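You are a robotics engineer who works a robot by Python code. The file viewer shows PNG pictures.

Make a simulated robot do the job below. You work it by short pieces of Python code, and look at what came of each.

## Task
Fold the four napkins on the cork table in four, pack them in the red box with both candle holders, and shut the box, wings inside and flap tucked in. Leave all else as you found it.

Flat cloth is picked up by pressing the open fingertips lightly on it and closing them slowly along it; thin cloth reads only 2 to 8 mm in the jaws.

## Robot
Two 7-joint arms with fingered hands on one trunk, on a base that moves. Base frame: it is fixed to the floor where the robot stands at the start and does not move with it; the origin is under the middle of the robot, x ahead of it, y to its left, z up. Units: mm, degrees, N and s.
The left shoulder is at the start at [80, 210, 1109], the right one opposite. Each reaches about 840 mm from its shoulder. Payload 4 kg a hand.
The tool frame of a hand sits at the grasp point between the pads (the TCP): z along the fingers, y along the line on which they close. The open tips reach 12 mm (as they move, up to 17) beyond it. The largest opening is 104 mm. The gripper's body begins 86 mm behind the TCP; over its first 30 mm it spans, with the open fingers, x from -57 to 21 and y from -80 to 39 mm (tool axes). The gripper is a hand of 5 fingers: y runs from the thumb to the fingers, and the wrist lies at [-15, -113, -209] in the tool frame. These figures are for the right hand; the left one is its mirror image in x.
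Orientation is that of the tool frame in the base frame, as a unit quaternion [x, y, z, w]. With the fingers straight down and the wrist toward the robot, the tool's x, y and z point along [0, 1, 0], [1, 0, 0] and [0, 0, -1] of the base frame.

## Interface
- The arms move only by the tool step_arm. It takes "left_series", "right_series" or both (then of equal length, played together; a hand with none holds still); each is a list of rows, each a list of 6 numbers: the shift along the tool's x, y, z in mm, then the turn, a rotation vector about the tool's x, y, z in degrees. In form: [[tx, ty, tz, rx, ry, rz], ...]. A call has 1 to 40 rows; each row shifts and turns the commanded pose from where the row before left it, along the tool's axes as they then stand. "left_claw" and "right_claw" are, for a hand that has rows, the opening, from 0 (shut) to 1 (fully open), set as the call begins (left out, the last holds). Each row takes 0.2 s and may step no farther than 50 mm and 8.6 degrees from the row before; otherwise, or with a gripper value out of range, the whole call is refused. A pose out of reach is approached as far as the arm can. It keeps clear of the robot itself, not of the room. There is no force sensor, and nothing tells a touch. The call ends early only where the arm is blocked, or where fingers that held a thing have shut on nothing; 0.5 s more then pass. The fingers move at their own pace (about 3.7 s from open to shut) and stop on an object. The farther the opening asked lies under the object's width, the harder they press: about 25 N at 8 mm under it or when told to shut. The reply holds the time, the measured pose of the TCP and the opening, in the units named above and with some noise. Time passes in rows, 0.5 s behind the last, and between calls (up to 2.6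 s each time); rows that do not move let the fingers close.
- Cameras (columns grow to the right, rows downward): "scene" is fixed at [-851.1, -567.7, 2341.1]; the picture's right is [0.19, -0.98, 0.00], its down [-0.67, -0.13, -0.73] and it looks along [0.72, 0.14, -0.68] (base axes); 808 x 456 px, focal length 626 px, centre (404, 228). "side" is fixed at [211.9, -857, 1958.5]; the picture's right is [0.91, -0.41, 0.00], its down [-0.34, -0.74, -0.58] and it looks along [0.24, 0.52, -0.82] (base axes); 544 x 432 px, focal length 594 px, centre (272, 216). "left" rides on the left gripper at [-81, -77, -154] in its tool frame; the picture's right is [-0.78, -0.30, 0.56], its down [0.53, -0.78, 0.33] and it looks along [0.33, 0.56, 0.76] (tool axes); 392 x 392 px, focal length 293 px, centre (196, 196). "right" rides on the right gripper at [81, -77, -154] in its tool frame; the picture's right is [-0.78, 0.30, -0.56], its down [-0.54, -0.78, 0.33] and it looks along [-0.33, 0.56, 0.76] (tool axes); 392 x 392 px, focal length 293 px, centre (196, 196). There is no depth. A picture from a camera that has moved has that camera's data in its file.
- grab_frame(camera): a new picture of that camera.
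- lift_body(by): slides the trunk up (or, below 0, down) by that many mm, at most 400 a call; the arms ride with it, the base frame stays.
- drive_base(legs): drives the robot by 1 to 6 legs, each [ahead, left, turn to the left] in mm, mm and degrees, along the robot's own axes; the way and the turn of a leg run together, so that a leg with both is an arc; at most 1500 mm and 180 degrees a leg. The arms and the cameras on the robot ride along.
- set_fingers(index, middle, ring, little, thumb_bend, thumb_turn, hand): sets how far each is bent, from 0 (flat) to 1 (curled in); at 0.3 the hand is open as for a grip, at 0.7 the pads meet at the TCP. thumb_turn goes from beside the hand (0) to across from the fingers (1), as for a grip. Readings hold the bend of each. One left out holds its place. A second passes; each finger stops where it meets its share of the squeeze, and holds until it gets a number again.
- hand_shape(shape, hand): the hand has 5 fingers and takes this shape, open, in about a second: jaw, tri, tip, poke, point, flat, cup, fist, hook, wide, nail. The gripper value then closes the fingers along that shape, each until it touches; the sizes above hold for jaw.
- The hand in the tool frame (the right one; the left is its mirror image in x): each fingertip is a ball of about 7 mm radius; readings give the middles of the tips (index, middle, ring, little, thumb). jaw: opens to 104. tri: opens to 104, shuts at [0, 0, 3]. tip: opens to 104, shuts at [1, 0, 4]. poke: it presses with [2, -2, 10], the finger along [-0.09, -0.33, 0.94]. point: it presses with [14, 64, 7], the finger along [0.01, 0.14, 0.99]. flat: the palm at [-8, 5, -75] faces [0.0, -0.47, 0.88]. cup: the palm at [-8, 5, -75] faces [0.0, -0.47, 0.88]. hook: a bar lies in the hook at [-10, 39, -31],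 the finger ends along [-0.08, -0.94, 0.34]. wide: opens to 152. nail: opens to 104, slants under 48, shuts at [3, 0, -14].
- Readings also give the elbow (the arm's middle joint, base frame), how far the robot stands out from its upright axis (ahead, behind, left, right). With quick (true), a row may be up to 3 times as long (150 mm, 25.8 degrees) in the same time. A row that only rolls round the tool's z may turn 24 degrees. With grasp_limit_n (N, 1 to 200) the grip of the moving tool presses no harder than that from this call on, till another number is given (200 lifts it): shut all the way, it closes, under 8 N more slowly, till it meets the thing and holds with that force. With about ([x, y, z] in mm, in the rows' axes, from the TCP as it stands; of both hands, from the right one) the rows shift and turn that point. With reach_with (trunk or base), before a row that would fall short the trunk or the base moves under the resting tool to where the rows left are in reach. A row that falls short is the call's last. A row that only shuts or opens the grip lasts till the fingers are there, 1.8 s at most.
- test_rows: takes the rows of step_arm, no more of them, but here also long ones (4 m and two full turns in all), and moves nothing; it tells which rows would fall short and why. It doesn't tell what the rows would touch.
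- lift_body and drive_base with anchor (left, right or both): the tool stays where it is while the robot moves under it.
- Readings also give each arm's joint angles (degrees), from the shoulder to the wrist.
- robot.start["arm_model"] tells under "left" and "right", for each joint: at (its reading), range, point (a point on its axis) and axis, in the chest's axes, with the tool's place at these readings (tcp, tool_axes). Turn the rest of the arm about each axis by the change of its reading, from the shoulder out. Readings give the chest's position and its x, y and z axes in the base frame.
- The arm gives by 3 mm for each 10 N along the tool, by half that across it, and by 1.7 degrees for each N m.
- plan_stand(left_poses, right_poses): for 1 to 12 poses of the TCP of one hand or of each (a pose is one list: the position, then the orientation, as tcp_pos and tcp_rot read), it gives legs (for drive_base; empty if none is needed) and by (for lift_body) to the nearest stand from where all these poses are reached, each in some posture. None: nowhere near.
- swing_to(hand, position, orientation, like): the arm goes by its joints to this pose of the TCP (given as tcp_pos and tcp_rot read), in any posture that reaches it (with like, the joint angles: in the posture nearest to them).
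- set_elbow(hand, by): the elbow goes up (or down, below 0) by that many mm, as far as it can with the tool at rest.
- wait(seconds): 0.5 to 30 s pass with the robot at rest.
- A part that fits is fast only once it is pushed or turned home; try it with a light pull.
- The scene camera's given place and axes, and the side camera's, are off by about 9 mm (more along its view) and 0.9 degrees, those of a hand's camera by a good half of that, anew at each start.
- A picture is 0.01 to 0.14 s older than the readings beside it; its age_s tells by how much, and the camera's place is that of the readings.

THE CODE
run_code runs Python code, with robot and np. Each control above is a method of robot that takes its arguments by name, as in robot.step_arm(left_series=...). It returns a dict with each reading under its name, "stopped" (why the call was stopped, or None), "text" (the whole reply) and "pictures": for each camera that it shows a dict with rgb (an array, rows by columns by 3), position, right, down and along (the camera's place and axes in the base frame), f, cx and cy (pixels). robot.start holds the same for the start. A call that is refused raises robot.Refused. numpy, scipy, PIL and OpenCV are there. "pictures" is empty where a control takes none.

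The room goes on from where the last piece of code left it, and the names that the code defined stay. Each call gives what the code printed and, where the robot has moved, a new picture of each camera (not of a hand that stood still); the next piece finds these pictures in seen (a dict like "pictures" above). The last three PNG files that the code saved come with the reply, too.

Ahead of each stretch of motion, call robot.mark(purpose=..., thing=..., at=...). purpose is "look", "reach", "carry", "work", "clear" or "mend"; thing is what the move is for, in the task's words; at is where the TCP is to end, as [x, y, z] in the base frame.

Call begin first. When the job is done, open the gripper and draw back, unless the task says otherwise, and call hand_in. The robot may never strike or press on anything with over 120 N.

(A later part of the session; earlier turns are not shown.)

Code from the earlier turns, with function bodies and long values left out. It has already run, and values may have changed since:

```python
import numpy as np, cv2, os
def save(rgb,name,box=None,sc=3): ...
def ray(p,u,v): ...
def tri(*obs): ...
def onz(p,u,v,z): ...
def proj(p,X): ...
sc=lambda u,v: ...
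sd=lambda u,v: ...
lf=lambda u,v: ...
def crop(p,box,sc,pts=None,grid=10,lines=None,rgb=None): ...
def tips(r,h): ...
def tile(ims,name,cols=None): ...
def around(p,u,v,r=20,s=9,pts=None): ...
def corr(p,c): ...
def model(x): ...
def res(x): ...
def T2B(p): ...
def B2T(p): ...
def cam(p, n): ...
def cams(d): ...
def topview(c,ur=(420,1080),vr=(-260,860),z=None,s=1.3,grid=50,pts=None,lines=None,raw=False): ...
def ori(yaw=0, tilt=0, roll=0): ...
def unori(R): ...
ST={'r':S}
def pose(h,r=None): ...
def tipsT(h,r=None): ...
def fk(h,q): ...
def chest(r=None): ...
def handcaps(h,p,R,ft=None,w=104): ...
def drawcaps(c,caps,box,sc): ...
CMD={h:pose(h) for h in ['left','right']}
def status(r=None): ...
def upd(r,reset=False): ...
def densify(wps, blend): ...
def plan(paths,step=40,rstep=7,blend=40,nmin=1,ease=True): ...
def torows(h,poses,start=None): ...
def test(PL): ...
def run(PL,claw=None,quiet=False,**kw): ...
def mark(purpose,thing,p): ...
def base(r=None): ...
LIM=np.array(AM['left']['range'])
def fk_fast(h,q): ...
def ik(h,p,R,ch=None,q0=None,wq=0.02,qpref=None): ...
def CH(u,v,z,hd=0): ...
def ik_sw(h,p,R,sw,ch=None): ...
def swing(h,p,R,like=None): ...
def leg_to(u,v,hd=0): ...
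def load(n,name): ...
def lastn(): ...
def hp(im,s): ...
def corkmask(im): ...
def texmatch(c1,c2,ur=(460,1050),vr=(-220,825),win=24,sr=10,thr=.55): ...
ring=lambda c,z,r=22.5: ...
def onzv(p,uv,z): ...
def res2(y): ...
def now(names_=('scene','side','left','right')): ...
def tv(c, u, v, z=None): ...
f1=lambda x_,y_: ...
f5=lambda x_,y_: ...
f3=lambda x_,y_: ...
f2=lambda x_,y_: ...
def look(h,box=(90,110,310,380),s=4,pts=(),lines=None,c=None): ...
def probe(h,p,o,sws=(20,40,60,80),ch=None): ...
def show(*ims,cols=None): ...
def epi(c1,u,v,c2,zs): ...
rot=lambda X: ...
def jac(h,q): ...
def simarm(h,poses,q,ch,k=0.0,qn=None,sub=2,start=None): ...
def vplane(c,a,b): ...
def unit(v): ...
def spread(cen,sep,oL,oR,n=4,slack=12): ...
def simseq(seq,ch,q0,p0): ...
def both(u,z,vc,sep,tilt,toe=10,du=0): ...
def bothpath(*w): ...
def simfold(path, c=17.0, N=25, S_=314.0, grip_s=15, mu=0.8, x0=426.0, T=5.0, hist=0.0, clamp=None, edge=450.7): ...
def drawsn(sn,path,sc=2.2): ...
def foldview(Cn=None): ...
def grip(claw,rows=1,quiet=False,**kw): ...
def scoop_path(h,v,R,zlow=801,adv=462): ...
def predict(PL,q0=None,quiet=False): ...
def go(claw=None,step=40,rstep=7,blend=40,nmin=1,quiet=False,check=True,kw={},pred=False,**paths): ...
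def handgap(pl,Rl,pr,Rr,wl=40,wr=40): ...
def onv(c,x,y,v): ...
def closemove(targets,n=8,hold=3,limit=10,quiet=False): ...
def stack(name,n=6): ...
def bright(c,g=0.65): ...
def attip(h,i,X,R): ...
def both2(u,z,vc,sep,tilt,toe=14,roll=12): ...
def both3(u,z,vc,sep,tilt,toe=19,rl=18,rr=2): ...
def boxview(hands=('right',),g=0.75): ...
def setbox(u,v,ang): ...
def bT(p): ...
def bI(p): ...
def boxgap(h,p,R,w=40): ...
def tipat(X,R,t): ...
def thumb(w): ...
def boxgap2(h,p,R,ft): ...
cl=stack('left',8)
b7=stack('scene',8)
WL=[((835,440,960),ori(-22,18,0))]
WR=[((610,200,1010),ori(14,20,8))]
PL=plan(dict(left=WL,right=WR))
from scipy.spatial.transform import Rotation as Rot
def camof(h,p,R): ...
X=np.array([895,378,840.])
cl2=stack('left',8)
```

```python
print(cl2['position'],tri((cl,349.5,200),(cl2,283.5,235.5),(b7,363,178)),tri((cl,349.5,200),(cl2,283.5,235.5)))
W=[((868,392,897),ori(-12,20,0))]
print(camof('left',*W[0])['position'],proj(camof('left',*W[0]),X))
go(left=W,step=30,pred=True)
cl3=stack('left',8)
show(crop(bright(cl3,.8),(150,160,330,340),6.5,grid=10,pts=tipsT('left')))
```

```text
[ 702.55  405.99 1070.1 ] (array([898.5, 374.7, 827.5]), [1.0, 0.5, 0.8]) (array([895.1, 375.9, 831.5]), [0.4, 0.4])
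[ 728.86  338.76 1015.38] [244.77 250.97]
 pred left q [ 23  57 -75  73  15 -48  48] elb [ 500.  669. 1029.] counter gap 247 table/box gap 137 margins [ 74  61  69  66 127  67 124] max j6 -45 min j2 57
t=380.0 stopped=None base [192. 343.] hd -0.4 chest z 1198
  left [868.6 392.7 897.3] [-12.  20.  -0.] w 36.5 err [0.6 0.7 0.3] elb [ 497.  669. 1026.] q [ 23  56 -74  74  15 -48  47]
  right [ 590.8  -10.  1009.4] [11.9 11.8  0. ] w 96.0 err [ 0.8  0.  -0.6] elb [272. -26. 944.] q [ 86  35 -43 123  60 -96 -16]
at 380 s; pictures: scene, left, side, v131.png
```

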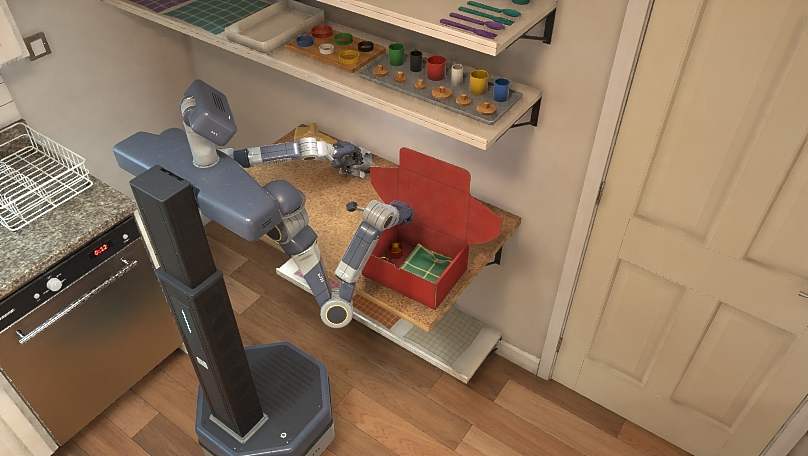

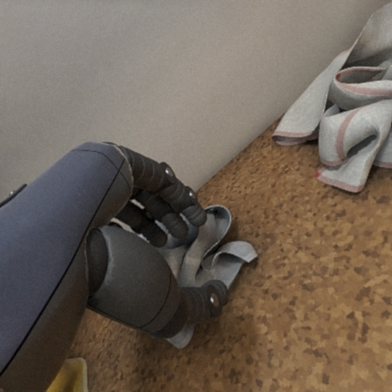

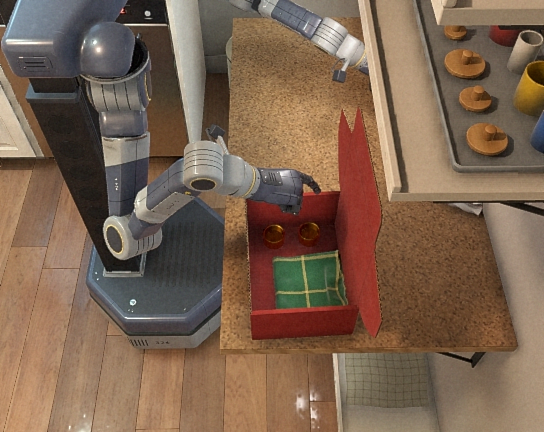

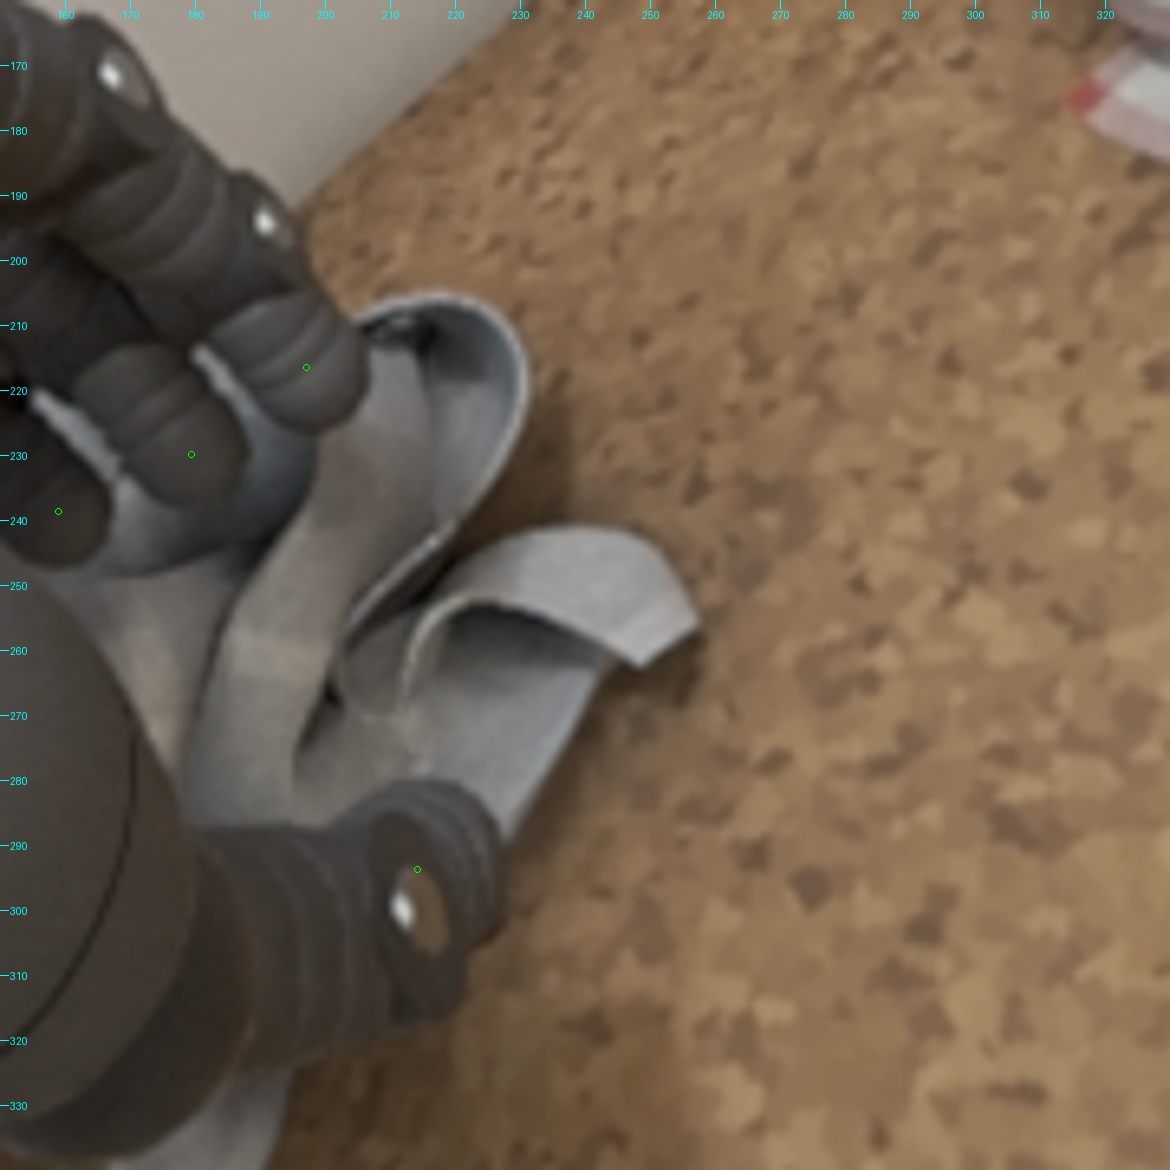

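```python
print('tip a',tri((cl2,281,239.5),(cl3,248.5,262.5)),'tip b',tri((cl2,284,235),(cl3,257.5,256)))
print('arch top',tri((cl2,271,226),(cl3,242,241)),'rim',tri((cl2,260,235.5),(cl3,224,252)))
print('cone pt',tri((cl2,249,257),(cl3,212,272)))
print('loop',tri((cl2,255,213),(cl3,231,218)),tri((cl2,243,201.5),(cl3,218,205)),'stripe',tri((cl2,239,247),(cl3,201,263)))
```

```text
tip a (array([888.4, 381.2, 839. ]), [0.1, 0.1]) tip b (array([898.5, 374.5, 827.2]), [0.3, 0.3])
arch top (array([907.4, 376.2, 841.9]), [0.6, 0.6]) rim (array([900.4, 391.4, 852.3]), [0.4, 0.4])
cone pt (array([907.4, 414.6, 836.1]), [0.4, 0.4])
loop (array([938.1, 374. , 841.8]), [1.6, 1.6]) (array([943.1, 374. , 860.3]), [0.7, 0.7]) stripe (array([908.5, 413.7, 853.4]), [1.0, 1.0])
at 380 s; pictures: none, as the robot has not moved
```

```python
R1=ori(-27,18,8)
W=[((890,384,872),ori(-25,18,6)),((896,382,841),R1)]
print((R1.apply([[-6,21,5],[11,21,4],[28,21,0],[0,-21,3]])+W[1][0]).round(0))
go(left=W,claw={'left':0.26},step=[25,12],blend=10,pred=True)
cl4=stack('left',4)
show(crop(bright(cl4,.8),(130,160,310,340),5,grid=10,pts=tipsT('left')))
```

```text
[[912. 367. 842.]
 [920. 382. 845.]
 [926. 397. 851.]
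 [880. 392. 832.]]
 pred left q [ 18  60 -81  56  30 -30  27] elb [ 519.  654. 1046.] counter gap 273 table/box gap 138 margins [ 85  63  66  54 133  69 127] max j6 -30 min j2 57
t=381.8 stopped=None base [192. 343.] hd -0.4 chest z 1198
  left [896.4 382.7 841.5] [-27.2  18.1   8. ] w 28.1 err [0.4 0.7 0.5] elb [ 516.  656. 1046.] q [ 18  60 -81  57  30 -30  27]
  right [ 590.8  -10.1 1009.4] [11.9 11.7  0.1] w 96.0 err [ 0.8 -0.1 -0.6] elb [272. -26. 944.] q [ 86  35 -43 123  60 -96 -16]
at 382 s; pictures: scene, left, side, v132.png
```

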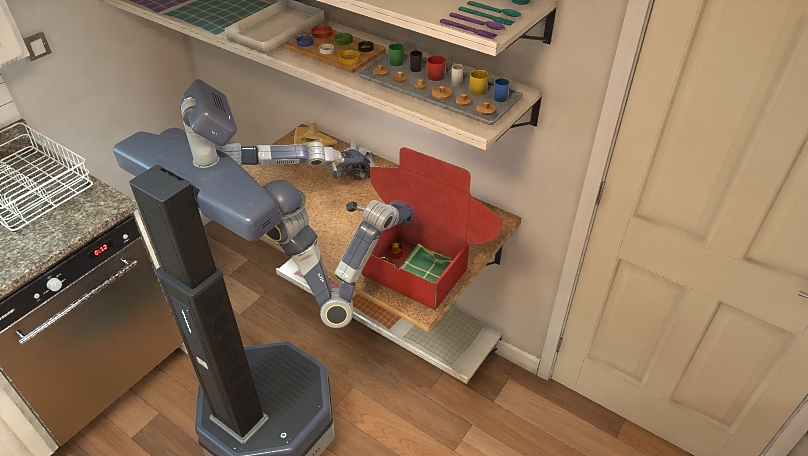

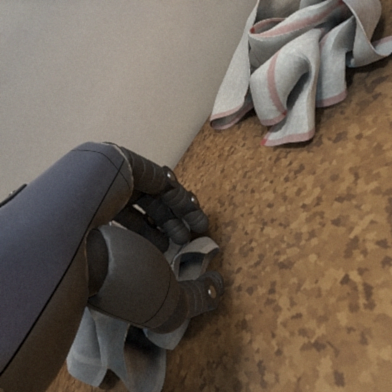

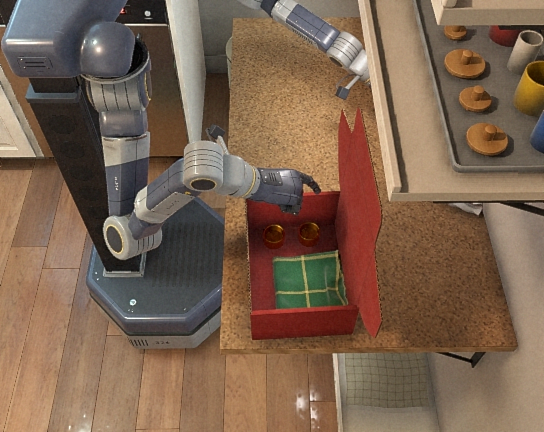

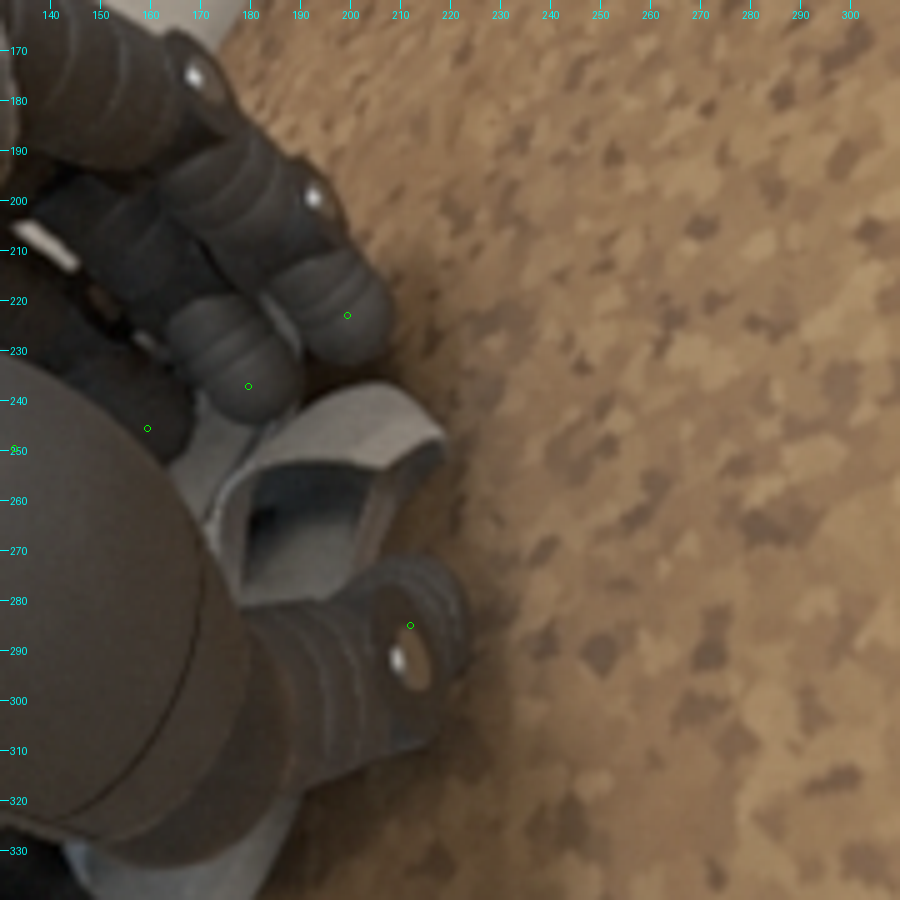

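```python
closemove({'left':((897,382,839),R1)},n=5,hold=3,limit=10)
W=[((870,388,930),ori(-25,20,4)),((760,405,1080),ori(-22,26,0)),((650,430,1190),ori(-20,32,0))]
mark('carry','grey napkin',W[-1][0])
go(left=W,step=[30,42,42],pred=True)
C=now();show(crop(C['side'],(200,0,400,200),4),crop(C['scene'],(220,60,400,230),4.7),look('left',(100,100,392,392),2.7,c=C['left']),cols=2)
```

```text
t=385.3 stopped=None base [192. 343.] hd -0.4 chest z 1198
  left [897.6 383.  839.4] [-27.2  18.    8. ] w 0.0 err [0.6 1.  0.4] elb [ 516.  654. 1046.] q [ 18  60 -81  56  31 -29  27]
  right [ 590.8  -10.1 1009.3] [11.9 11.7  0.1] w 96.0 err [ 0.8 -0.1 -0.7] elb [272. -26. 944.] q [ 86  35 -43 123  60 -96 -16]
 pred left q [ 42  82 -51 130  48 -88  52] elb [ 487.  766. 1145.] counter gap 248 table/box gap 155 margins [ 65  42  66  17 116  27 120] max j6 -31 min j2 60
t=388.3 stopped=None base [192. 343.] hd -0.4 chest z 1197
  left [ 649.6  430.6 1190.4] [-20.   32.   -0.1] w 0.0 err [-0.4  0.6  0.4] elb [ 481.  771. 1150.] q [ 44  83 -51 130  50 -87  53]
  right [ 590.8   -9.8 1009.5] [11.9 11.8  0. ] w 96.0 err [ 0.8  0.2 -0.5] elb [273. -26. 944.] q [ 86  35 -43 122  60 -96 -16]
at 388 s; pictures: scene, left, side, v133.png
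```

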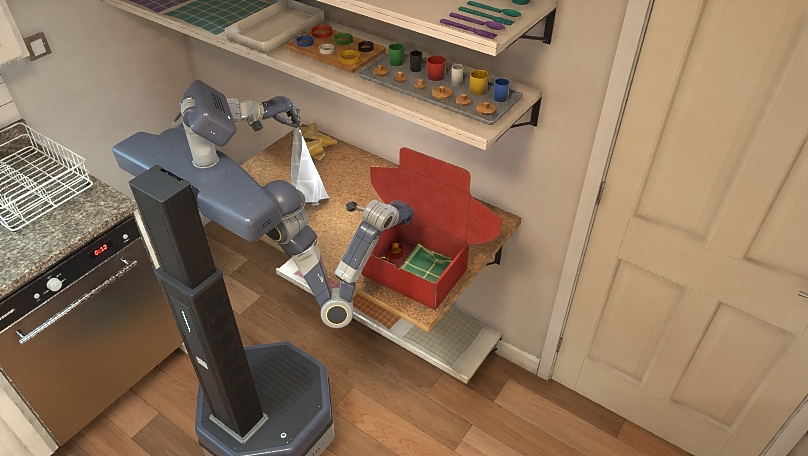

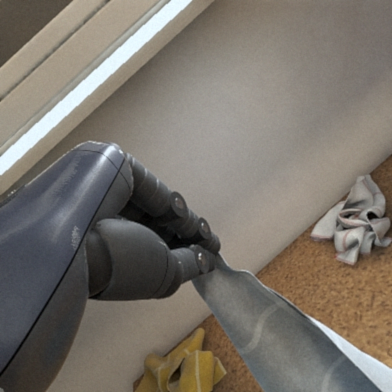

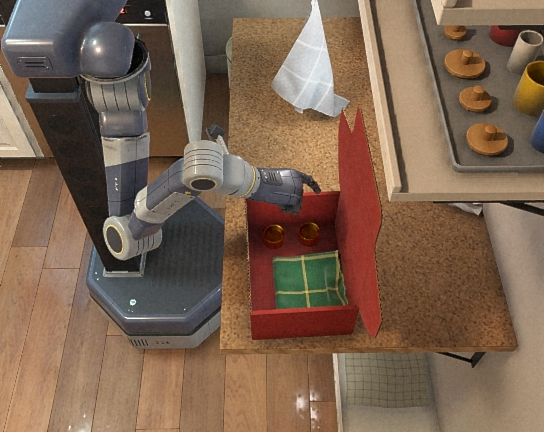

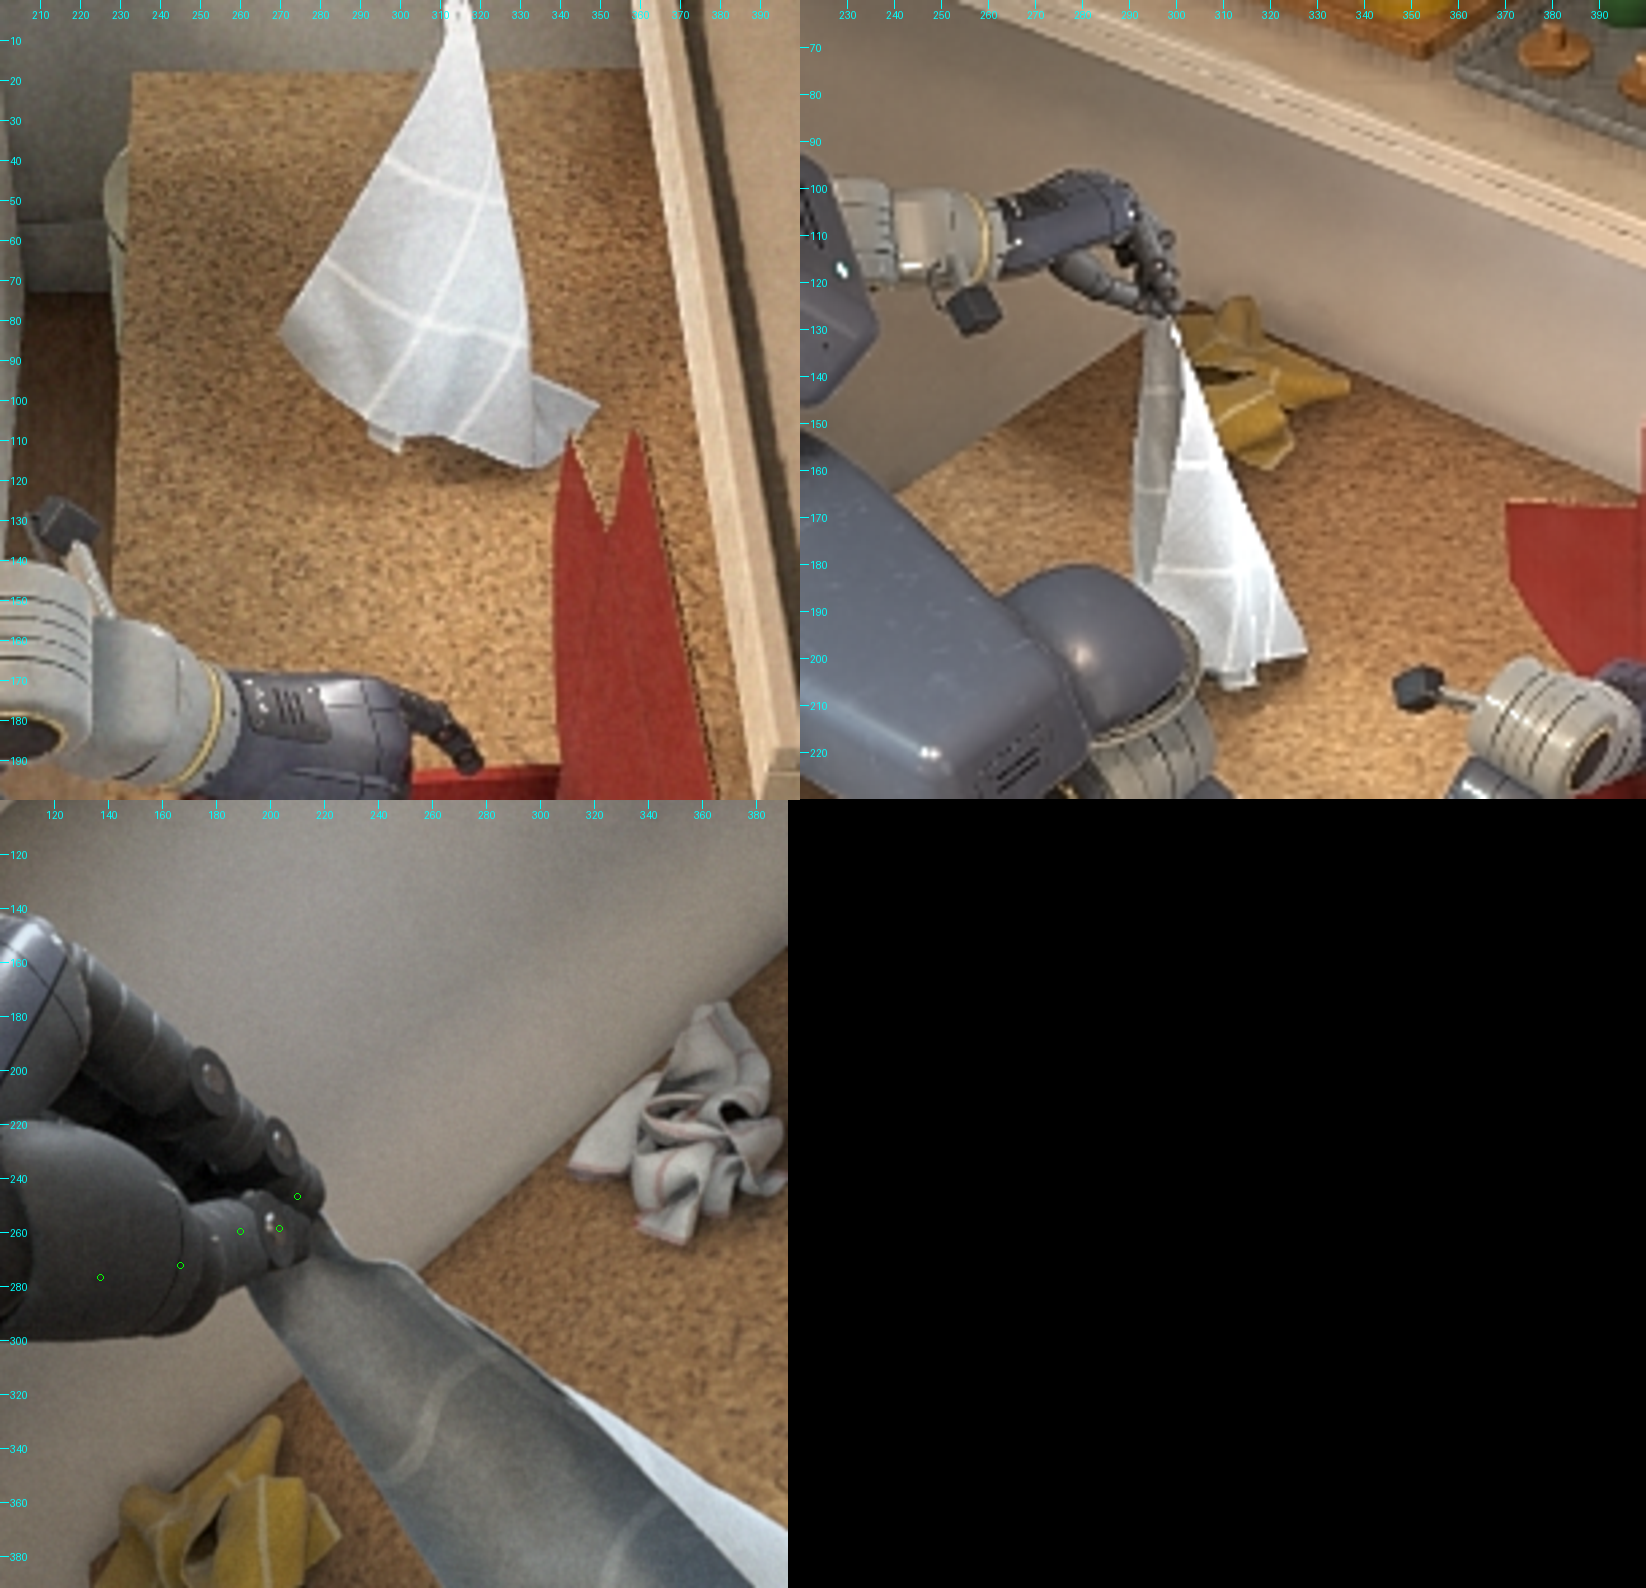

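```python
show(look('left',(150,190,300,330),7,c=bright(stack('left',6),.8)))
mark('carry','grey napkin',(388,408,1190))
upd(robot.drive_base(legs=[leg_to(-70,320)]),True);status()
r=upd(robot.hand_shape(shape='jaw',hand='right'))
C=now();show(crop(C['side'],(110,0,300,200),4),crop(C['scene'],(190,90,370,280),4.2),look('left',(100,100,392,392),2.7,c=C['left']),look('right',(0,0,392,392),2,c=C['right']),cols=2)
```

```text
t=393.1 stopped=None base [-62. 327.] hd -0.1 chest z 1197
  left [ 392.6  410.5 1188.7] [-19.9  31.8  -0.1] w 0.0 err [0. 0. 0.] elb [ 219.  749. 1149.] q [ 44  83 -52 130  50 -86  52]
  right [ 334.9  -30.2 1008.5] [12.2 11.7  0.1] w 96.0 err [0. 0. 0.] elb [ 15. -49. 944.] q [ 86  35 -43 122  60 -96 -16]
at 394 s; pictures: scene, right, left, side, v134.png, v135.png
```

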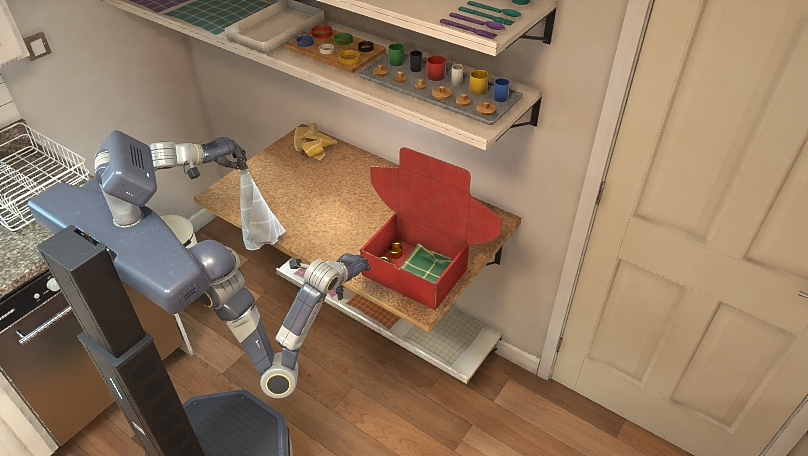

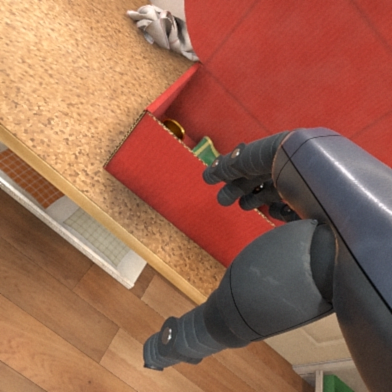

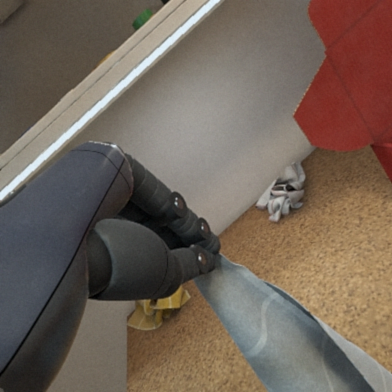

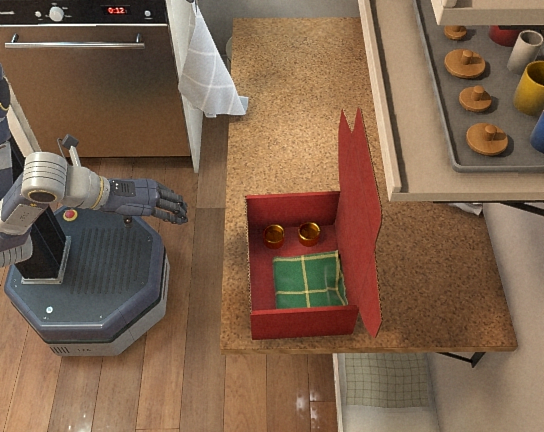

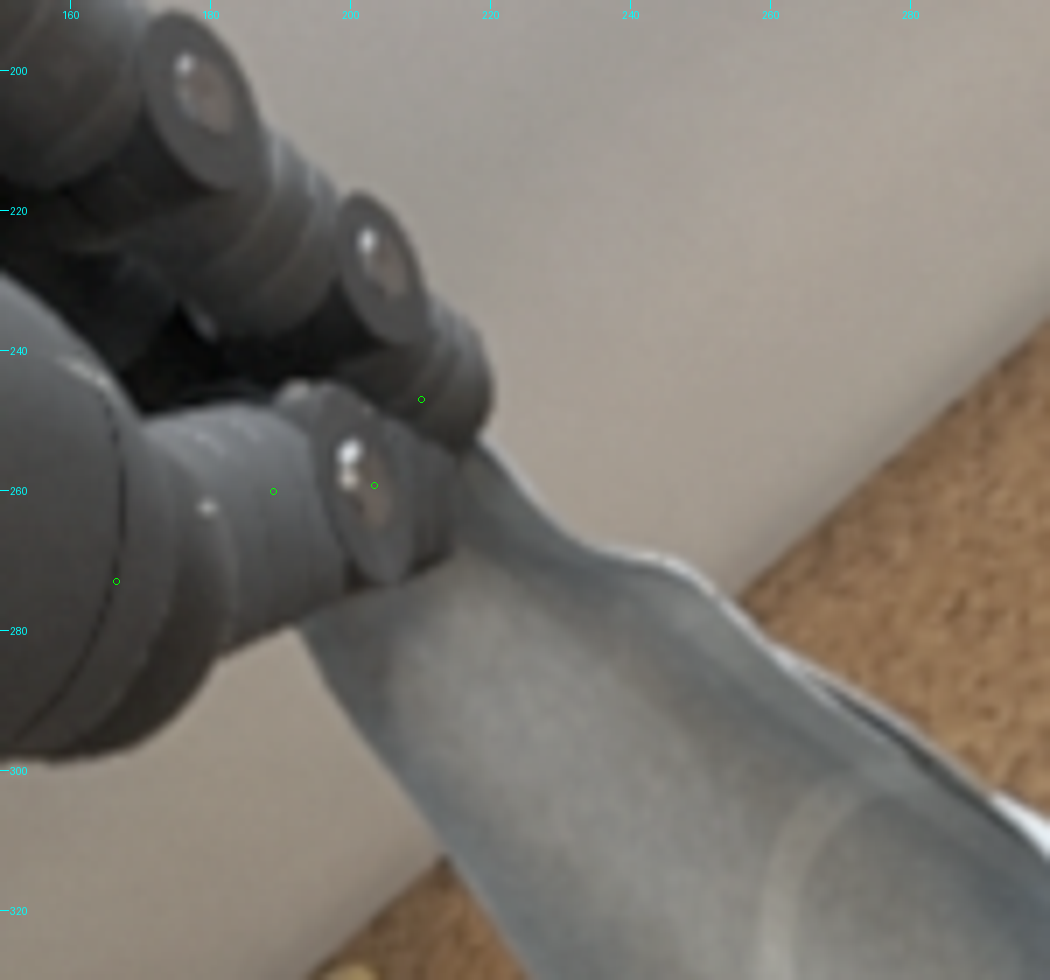

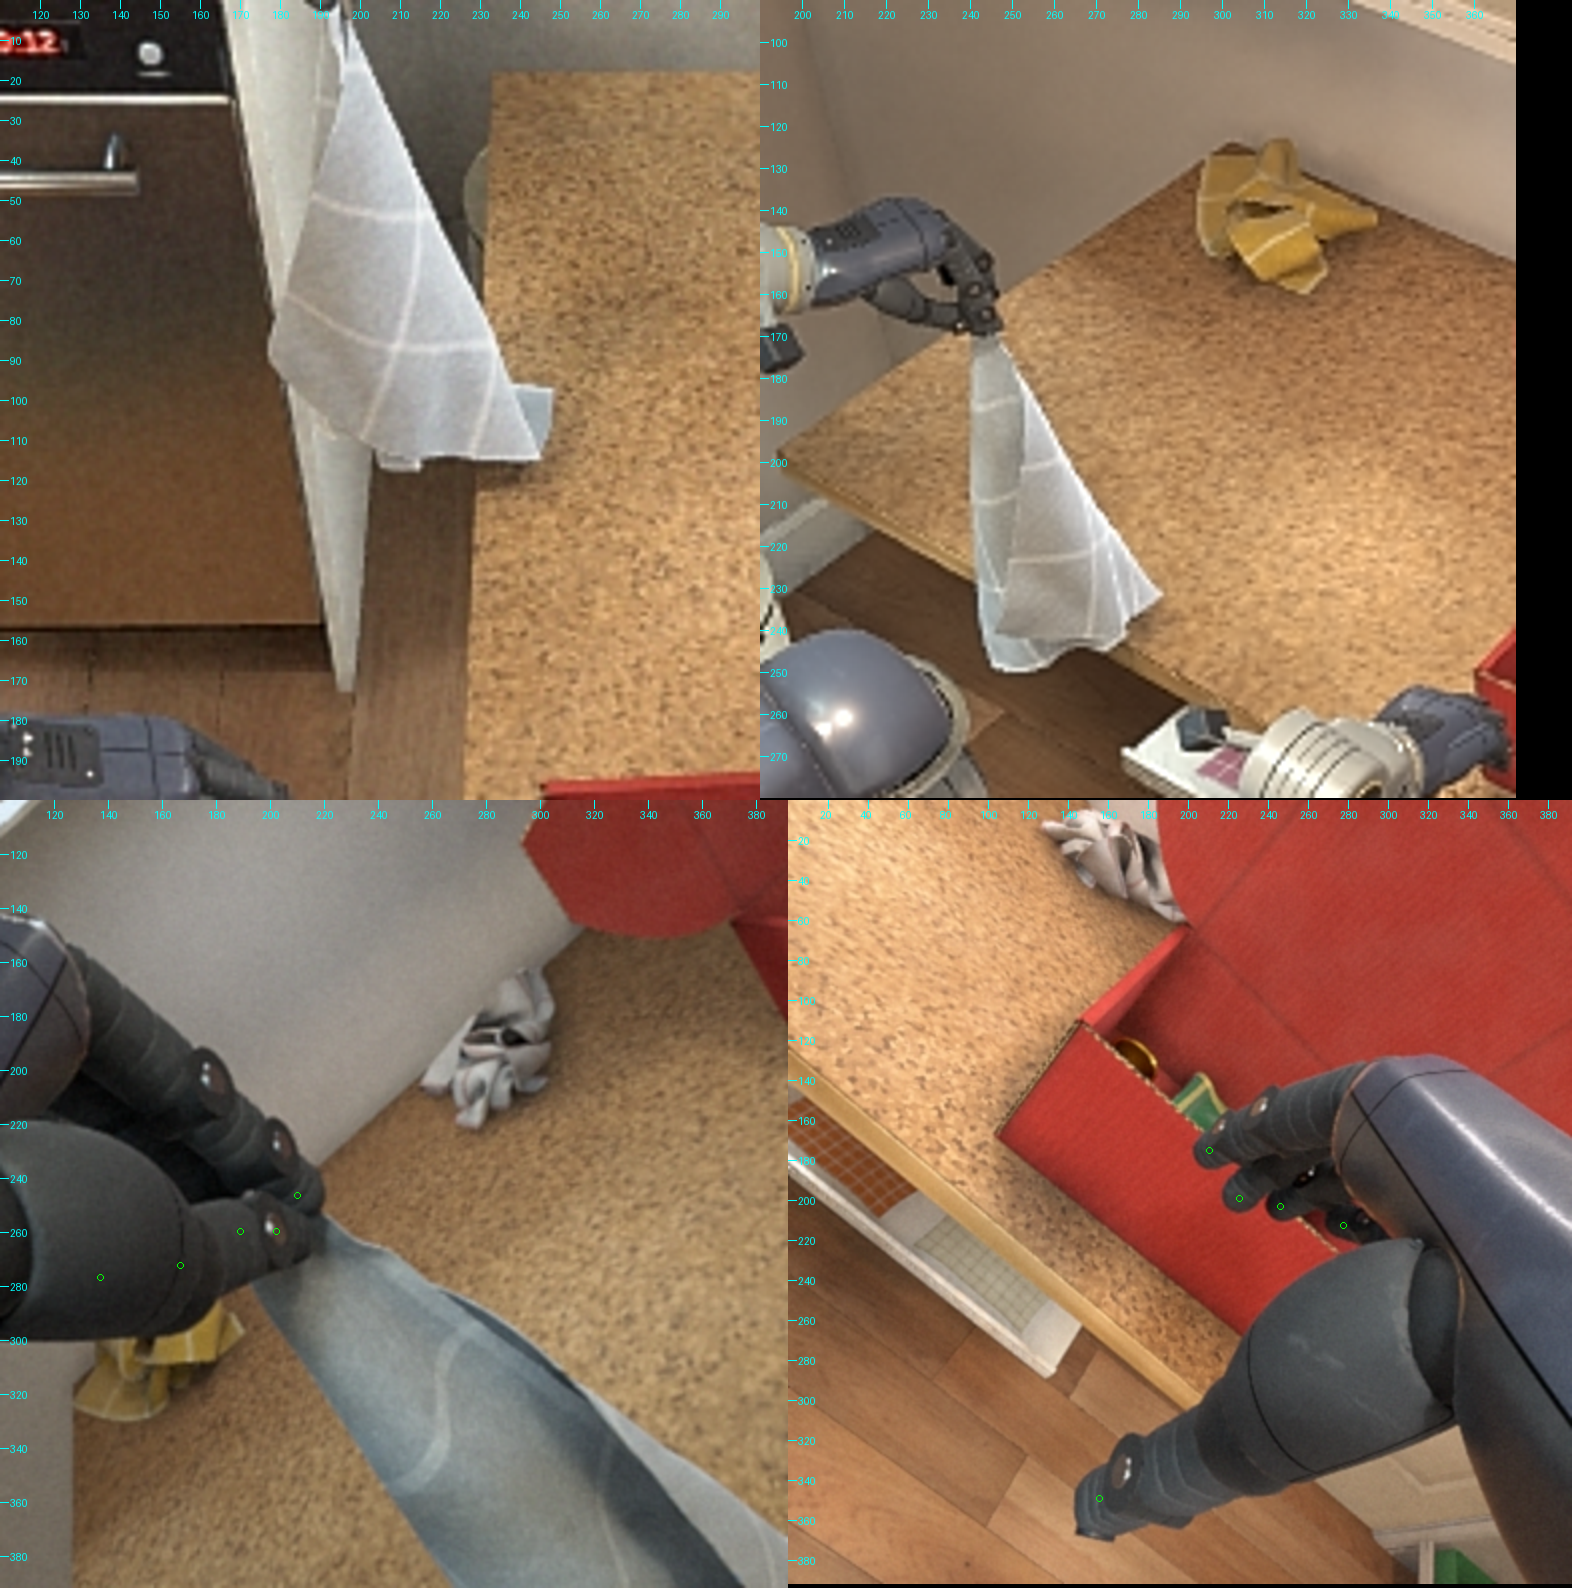

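```python
a=stack('side',8);b=stack('scene',8)
show(crop(a,(165,20,255,125),9),crop(b,(232,175,292,255),12))
```

```text
at 397 s; pictures: v136.png
```

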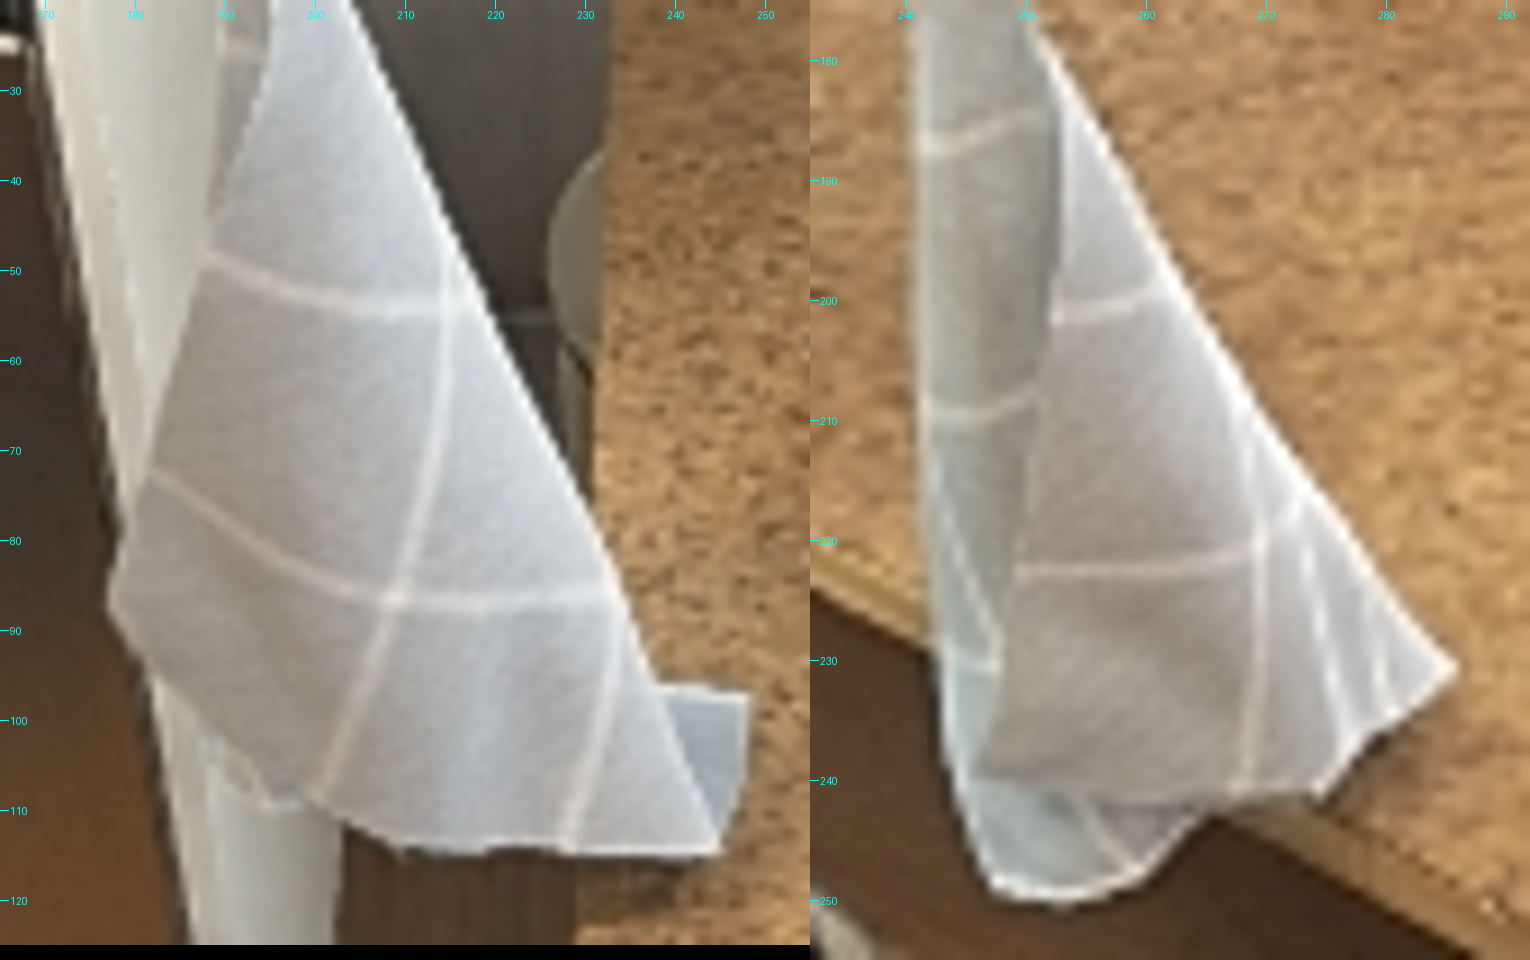

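```python
K=tri((a,177,87.5),(b,245.7,239.7));E1=tri((a,181.5,72),(b,249.3,222.7));E2=tri((a,188,48.5),(b,252.2,201.7));B1=tri((a,200.5,109.3),(b,267.8,241.2));X1=tri((a,209,86.5),(b,269.5,220.5))
for n,p in zip('K E1 E2 B1 X1'.split(),(K,E1,E2,B1,X1)): print(n,p)
P0=pose('left')[0]
print([round(np.linalg.norm(x-y)) for x,y in [(P0,E2[0]),(E2[0],E1[0]),(E1[0],K[0]),(K[0],B1[0]),(P0,K[0])]])
e1=unit(E1[0]-K[0]);e2=unit(B1[0]-K[0]);print(e1.round(2),e2.round(2),np.cross(e1,e2).round(2))
```

```text
K (array([329.9, 401.9, 935.7]), [2.1, 2.1])
E1 (array([350. , 389.1, 999.1]), [0.1, 0.1])
E2 (array([ 374.1,  383.3, 1072.4]), [0.3, 0.3])
B1 (array([386.6, 364.6, 901.4]), [0.5, 0.5])
X1 (array([413.5, 368.6, 971.8]), [0.1, 0.1])
[122, 77, 68, 76, 261]
[ 0.3  -0.19  0.94] [ 0.75 -0.49 -0.45] [ 0.54  0.83 -0.  ]
at 397 s; pictures: none, as the robot has not moved
```

```python
def catchR(h,zdir,n_thumb):
    z=unit(np.array(zdir,float));y=-np.array(n_thumb,float);y=unit(y-z*(y@z));return Rot.from_matrix(np.stack([np.cross(y,z),y,z],1))
def simpath(h,W,ch=None,q=None,start=None,step=60,rstep=12):
    keep=dict(CMD)
    try:
        if start is not None: CMD[h]=start
        ps=plan({h:W},step=step,rstep=rstep,ease=False)[h]
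    finally: CMD.update(keep)
    ch=ch or chest()
    o=simarm(h,ps,q if q is not None else ST['r'][h+'_joint angles'],ch);Qs=np.array([x for x,_ in o]);E=np.array([x for _,x in o])
    x_,M,J,P=jac(h,Qs[-1]);err=np.linalg.norm(ch[1].apply(x_)+ch[0]-ps[-1][0])
    return Qs,E,np.minimum(Qs-LIM[:,0],LIM[:,1]-Qs).min(0),err
Kp=K[0];nT=unit(np.cross(e1,e2))
cp=chest()[0];print(cp)
for cz in (1197,1280):
  ch=CH(cp[0],cp[1],cz);dz=np.array([0,0,cz-1197.])
  for P in [(370,330,1130),(370,230,1130),(370,130,1130)]:
    for yaw,tilt in [(10,25),(30,25),(50,25),(50,10)]:
        Qs,E,mg,err=simpath('left',[(P,ori(yaw,tilt,0))],ch,start=(CMD['left'][0]+dz,CMD['left'][1]))
        D=Rot.from_euler('z',yaw+20,degrees=True);Kn=np.array(P)+D.apply(Kp-P0);Rr=catchR('right',D.apply(e2),D.apply(nT))
        Q2,E2_,mg2,err2=simpath('right',[(Kn-Rr.apply([0,0,70]),Rr),(Kn+Rr.apply([8,0,10]),Rr)],ch,start=(CMD['right'][0]+dz,CMD['right'][1]))
        print(cz,P,yaw,tilt,'L',Qs[-1].round(0).astype(int),'%.0f'%mg.min(),'%.0f'%err,'| R',Q2[-1].round(0).astype(int),'%.0f'%mg2.min(),'%.0f'%err2,E2_[-1].round(0))
```

```text
[ -62.48  322.65 1197.1 ]
1197 (370, 330, 1130) 10 25 L [   5  100  -78  116   43 -115  100] 0 26 | R [ 59 -54 -73  87  52  63 -10] 0 0 [-127.  317. 1027.]
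1197 (370, 330, 1130) 30 25 L [  -6  119  -97  102   69 -115  125] 0 18 | R [ 38 -37 -66 102  81  51 -30] 0 0 [-142.  213.  961.]
1197 (370, 330, 1130) 50 25 L [ -19  124 -116   86   89 -115  135] 0 24 | R [ 68 -66 -43 111  64 -18 -44] 0 0 [-103.  368. 1087.]
1197 (370, 330, 1130) 50 10 L [  -7  122 -101   85   90 -115  131] 0 10 | R [ 68 -66 -43 111  64 -18 -44] 0 0 [-103.  368. 1087.]
1197 (370, 230, 1130) 10 25 L [ -14  101  -84   97   41 -115  102] 0 20 | R [ 50 -48 -60 103  66  52 -19] 0 0 [-146.  279. 1004.]
1197 (370, 230, 1130) 30 25 L [ -26  113 -103   80   65 -115  119] 0 25 | R [ 71 -66 -38 114 108 -12 -79] 0 15 [ -88.  376. 1089.]
1197 (370, 230, 1130) 50 25 L [ -39  117 -124   60   85 -115  127] 0 29 | R [ 95 -66 -32 118  51 -54 -40] 0 6 [  33.  395. 1091.]
1197 (370, 230, 1130) 50 10 L [ -29  117 -109   62   87 -115  126] 0 19 | R [ 95 -66 -32 118  51 -54 -40] 0 6 [  33.  395. 1091.]
1197 (370, 130, 1130) 10 25 L [ -32   98  -85   73   33 -115   96] 0 4 | R [  85  -66  -35  115  134  -15 -104] 0 38 [ -21.  393. 1090.]
1197 (370, 130, 1130) 30 25 L [ -45  104 -101   51   50 -115  107] 0 20 | R [104 -66 -28 120  59 -48 -42] 0 15 [  79.  389. 1092.]
1197 (370, 130, 1130) 50 25 L [ -62  101 -122   15   65 -115  104] 0 27 | R [103 -46 -36 117  47 -65 -20] 3 0 [  55.  338. 1001.]
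1197 (370, 130, 1130) 50 10 L [ -53  106 -110   24   71 -115  110] 0 22 | R [103 -46 -36 117  47 -65 -20] 3 0 [  55.  338. 1001.]
1280 (370, 330, 1130) 10 25 L [   5   83  -88  118   25 -115  101] 0 25 | R [  85  -66  -35   73  164  -53 -142] 0 51 [ -20.  393. 1173.]
1280 (370, 330, 1130) 30 25 L [  -8  102 -101  104   56 -115  131] 0 30 | R [  79  -66  -34   87  140  -33 -120] 0 25 [ -50.  388. 1173.]
1280 (370, 330, 1130) 50 25 L [ -19  112 -117   87   81 -115  144] 0 15 | R [ 89 -66 -28  96  77 -42 -71] 0 11 [   3.  396. 1174.]
1280 (370, 330, 1130) 50 10 L [  -7  108 -101   90   79 -115  139] 0 8 | R [ 89 -66 -28  96  77 -42 -71] 0 11 [   3.  396. 1174.]
1280 (370, 230, 1130) 10 25 L [ -14   86  -88   98   27 -115  104] 0 19 | R [  85  -66  -32   89  158  -37 -129] 0 31 [ -17.  394. 1174.]
1280 (370, 230, 1130) 30 25 L [ -25   99 -102   82   53 -115  125] 0 30 | R [ 98 -66 -21  98  91 -44 -78] 0 32 [  50.  394. 1175.]
1280 (370, 230, 1130) 50 25 L [ -37  106 -120   62   78 -115  135] 0 24 | R [106 -61 -25 101  58 -60 -55] 1 0 [  81.  378. 1150.]
1280 (370, 230, 1130) 50 10 L [ -27  105 -105   67   77 -115  134] 0 13 | R [106 -61 -25 101  58 -60 -55] 1 0 [  81.  378. 1150.]
1280 (370, 130, 1130) 10 25 L [ -32   85  -85   74   23 -114  100] 0 0 | R [106 -66 -21  98 106 -39 -85] 0 30 [  89.  387. 1175.]
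1280 (370, 130, 1130) 30 25 L [ -44   93  -98   53   43 -115  113] 0 14 | R [107 -59 -23 103  71 -49 -54] 0 3 [  86.  372. 1142.]
1280 (370, 130, 1130) 50 25 L [ -59   93 -115   19   60 -115  114] 0 17 | R [107 -42 -31 101  55 -63 -36] 0 0 [  69.  323. 1071.]
1280 (370, 130, 1130) 50 10 L [ -49   97 -102   31   64 -115  119] 0 11 | R [107 -42 -31 101  55 -63 -36] 0 0 [  69.  323. 1071.]
at 397 s; pictures: none, as the robot has not moved
```

```python
res_=[]
for P in [(370,v,z) for v in (200,300,400,500) for z in (1000,1070)]:
    row=[]
    for yaw,tilt,roll in [(0,15,0),(20,15,0),(40,15,0),(0,40,-40),(15,40,-40),(15,50,-60)]:
        Qs,E,mg,err=simpath('left',[(P,ori(yaw,tilt,roll))])
        y=ori(yaw,tilt,roll).apply([0,1,0])
        row.append('az%.0f j6 %.0f m%.0f'%(np.degrees(np.arctan2(y[1],y[0])),Qs[-1][5],mg.min()))
    print(P,' | '.join(row))
print()
for Kn in [(340,v,z) for v in (100,200,300,400) for z in (760,850)]:
    row=[]
    for az in (0,20,40,60):
      for el in (-45,-20):
        zd=Rot.from_euler('z',az,degrees=True).apply([np.cos(np.radians(el)),0,np.sin(np.radians(el))]);n=Rot.from_euler('z',az+90,degrees=True).apply([1,0,0])
        Rr=catchR('right',zd,n)
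        Q2,E2_,mg2,err2=simpath('right',[(np.array(Kn)-Rr.apply([0,0,70]),Rr),(Kn,Rr)])
        row.append('%d/%d j2 %.0f j6 %.0f m%.0f'%(az,el,Q2[-1][1],Q2[-1][5],mg2.min()))
    print(Kn,' | '.join(row))
```

```text
(370, 200, 1000) az0 j6 -107 m8 | az20 j6 -115 m0 | az40 j6 -115 m0 | az28 j6 -99 m14 | az43 j6 -115 m0 | az61 j6 -115 m0
(370, 200, 1070) az0 j6 -111 m4 | az20 j6 -115 m0 | az40 j6 -115 m0 | az28 j6 -106 m9 | az43 j6 -115 m0 | az61 j6 -115 m0
(370, 300, 1000) az0 j6 -108 m7 | az20 j6 -115 m0 | az40 j6 -115 m0 | az28 j6 -85 m11 | az43 j6 -113 m2 | az61 j6 -107 m8
(370, 300, 1070) az0 j6 -112 m3 | az20 j6 -115 m0 | az40 j6 -115 m0 | az28 j6 -99 m11 | az43 j6 -115 m0 | az61 j6 -115 m0
(370, 400, 1000) az0 j6 -102 m13 | az20 j6 -115 m0 | az40 j6 -115 m0 | az28 j6 -54 m7 | az43 j6 -93 m7 | az61 j6 -87 m6
(370, 400, 1070) az0 j6 -108 m7 | az20 j6 -115 m0 | az40 j6 -115 m0 | az28 j6 -72 m5 | az43 j6 -108 m6 | az61 j6 -98 m5
(370, 500, 1000) az0 j6 -88 m11 | az20 j6 -110 m5 | az40 j6 -115 m0 | az28 j6 -20 m0 | az43 j6 -57 m0 | az61 j6 -65 m0
(370, 500, 1070) az0 j6 -98 m13 | az20 j6 -115 m0 | az40 j6 -115 m0 | az28 j6 -46 m0 | az43 j6 -70 m1 | az61 j6 -63 m0

(340, 100, 760) 0/-45 j2 -59 j6 8 m0 | 0/-20 j2 -61 j6 -50 m0 | 20/-45 j2 -60 j6 -29 m2 | 20/-20 j2 -52 j6 -60 m0 | 40/-45 j2 -49 j6 -54 m4 | 40/-20 j2 -39 j6 -73 m0 | 60/-45 j2 -32 j6 -71 m4 | 60/-20 j2 -23 j6 -83 m0
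(340, 100, 850) 0/-45 j2 -66 j6 -0 m0 | 0/-20 j2 -66 j6 -38 m0 | 20/-45 j2 -65 j6 -28 m0 | 20/-20 j2 -64 j6 -61 m0 | 40/-45 j2 -50 j6 -57 m11 | 40/-20 j2 -47 j6 -77 m0 | 60/-45 j2 -30 j6 -78 m10 | 60/-20 j2 -26 j6 -87 m3
(340, 200, 760) 0/-45 j2 -61 j6 30 m0 | 0/-20 j2 -66 j6 -58 m0 | 20/-45 j2 -58 j6 4 m0 | 20/-20 j2 -64 j6 -64 m0 | 40/-45 j2 -61 j6 -36 m2 | 40/-20 j2 -54 j6 -73 m0 | 60/-45 j2 -50 j6 -59 m11 | 60/-20 j2 -41 j6 -81 m2
(340, 200, 850) 0/-45 j2 -66 j6 33 m0 | 0/-20 j2 -66 j6 -35 m0 | 20/-45 j2 -66 j6 -4 m0 | 20/-20 j2 -66 j6 -45 m0 | 40/-45 j2 -65 j6 -33 m0 | 40/-20 j2 -66 j6 -72 m0 | 60/-45 j2 -50 j6 -62 m14 | 60/-20 j2 -47 j6 -82 m7
(340, 300, 760) 0/-45 j2 -60 j6 50 m0 | 0/-20 j2 -64 j6 -60 m0 | 20/-45 j2 -62 j6 23 m0 | 20/-20 j2 -66 j6 -56 m0 | 40/-45 j2 -59 j6 -5 m0 | 40/-20 j2 -64 j6 -67 m2 | 60/-45 j2 -59 j6 -39 m5 | 60/-20 j2 -54 j6 -73 m8
(340, 300, 850) 0/-45 j2 -61 j6 58 m0 | 0/-20 j2 -66 j6 -51 m0 | 20/-45 j2 -66 j6 19 m0 | 20/-20 j2 -66 j6 -31 m0 | 40/-45 j2 -66 j6 -11 m0 | 40/-20 j2 -66 j6 -43 m0 | 60/-45 j2 -60 j6 -39 m5 | 60/-20 j2 -63 j6 -70 m3
(340, 400, 760) 0/-45 j2 -60 j6 68 m0 | 0/-20 j2 -60 j6 -79 m0 | 20/-45 j2 -63 j6 41 m0 | 20/-20 j2 -63 j6 -55 m0 | 40/-45 j2 -63 j6 13 m0 | 40/-20 j2 -65 j6 -51 m0 | 60/-45 j2 -58 j6 -14 m2 | 60/-20 j2 -61 j6 -59 m5
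(340, 400, 850) 0/-45 j2 -62 j6 74 m0 | 0/-20 j2 -49 j6 79 m0 | 20/-45 j2 -64 j6 48 m0 | 20/-20 j2 -23 j6 74 m0 | 40/-45 j2 -66 j6 8 m0 | 40/-20 j2 -66 j6 -26 m0 | 60/-45 j2 -64 j6 -21 m0 | 60/-20 j2 -66 j6 -45 m0
at 397 s; pictures: none, as the robot has not moved
```

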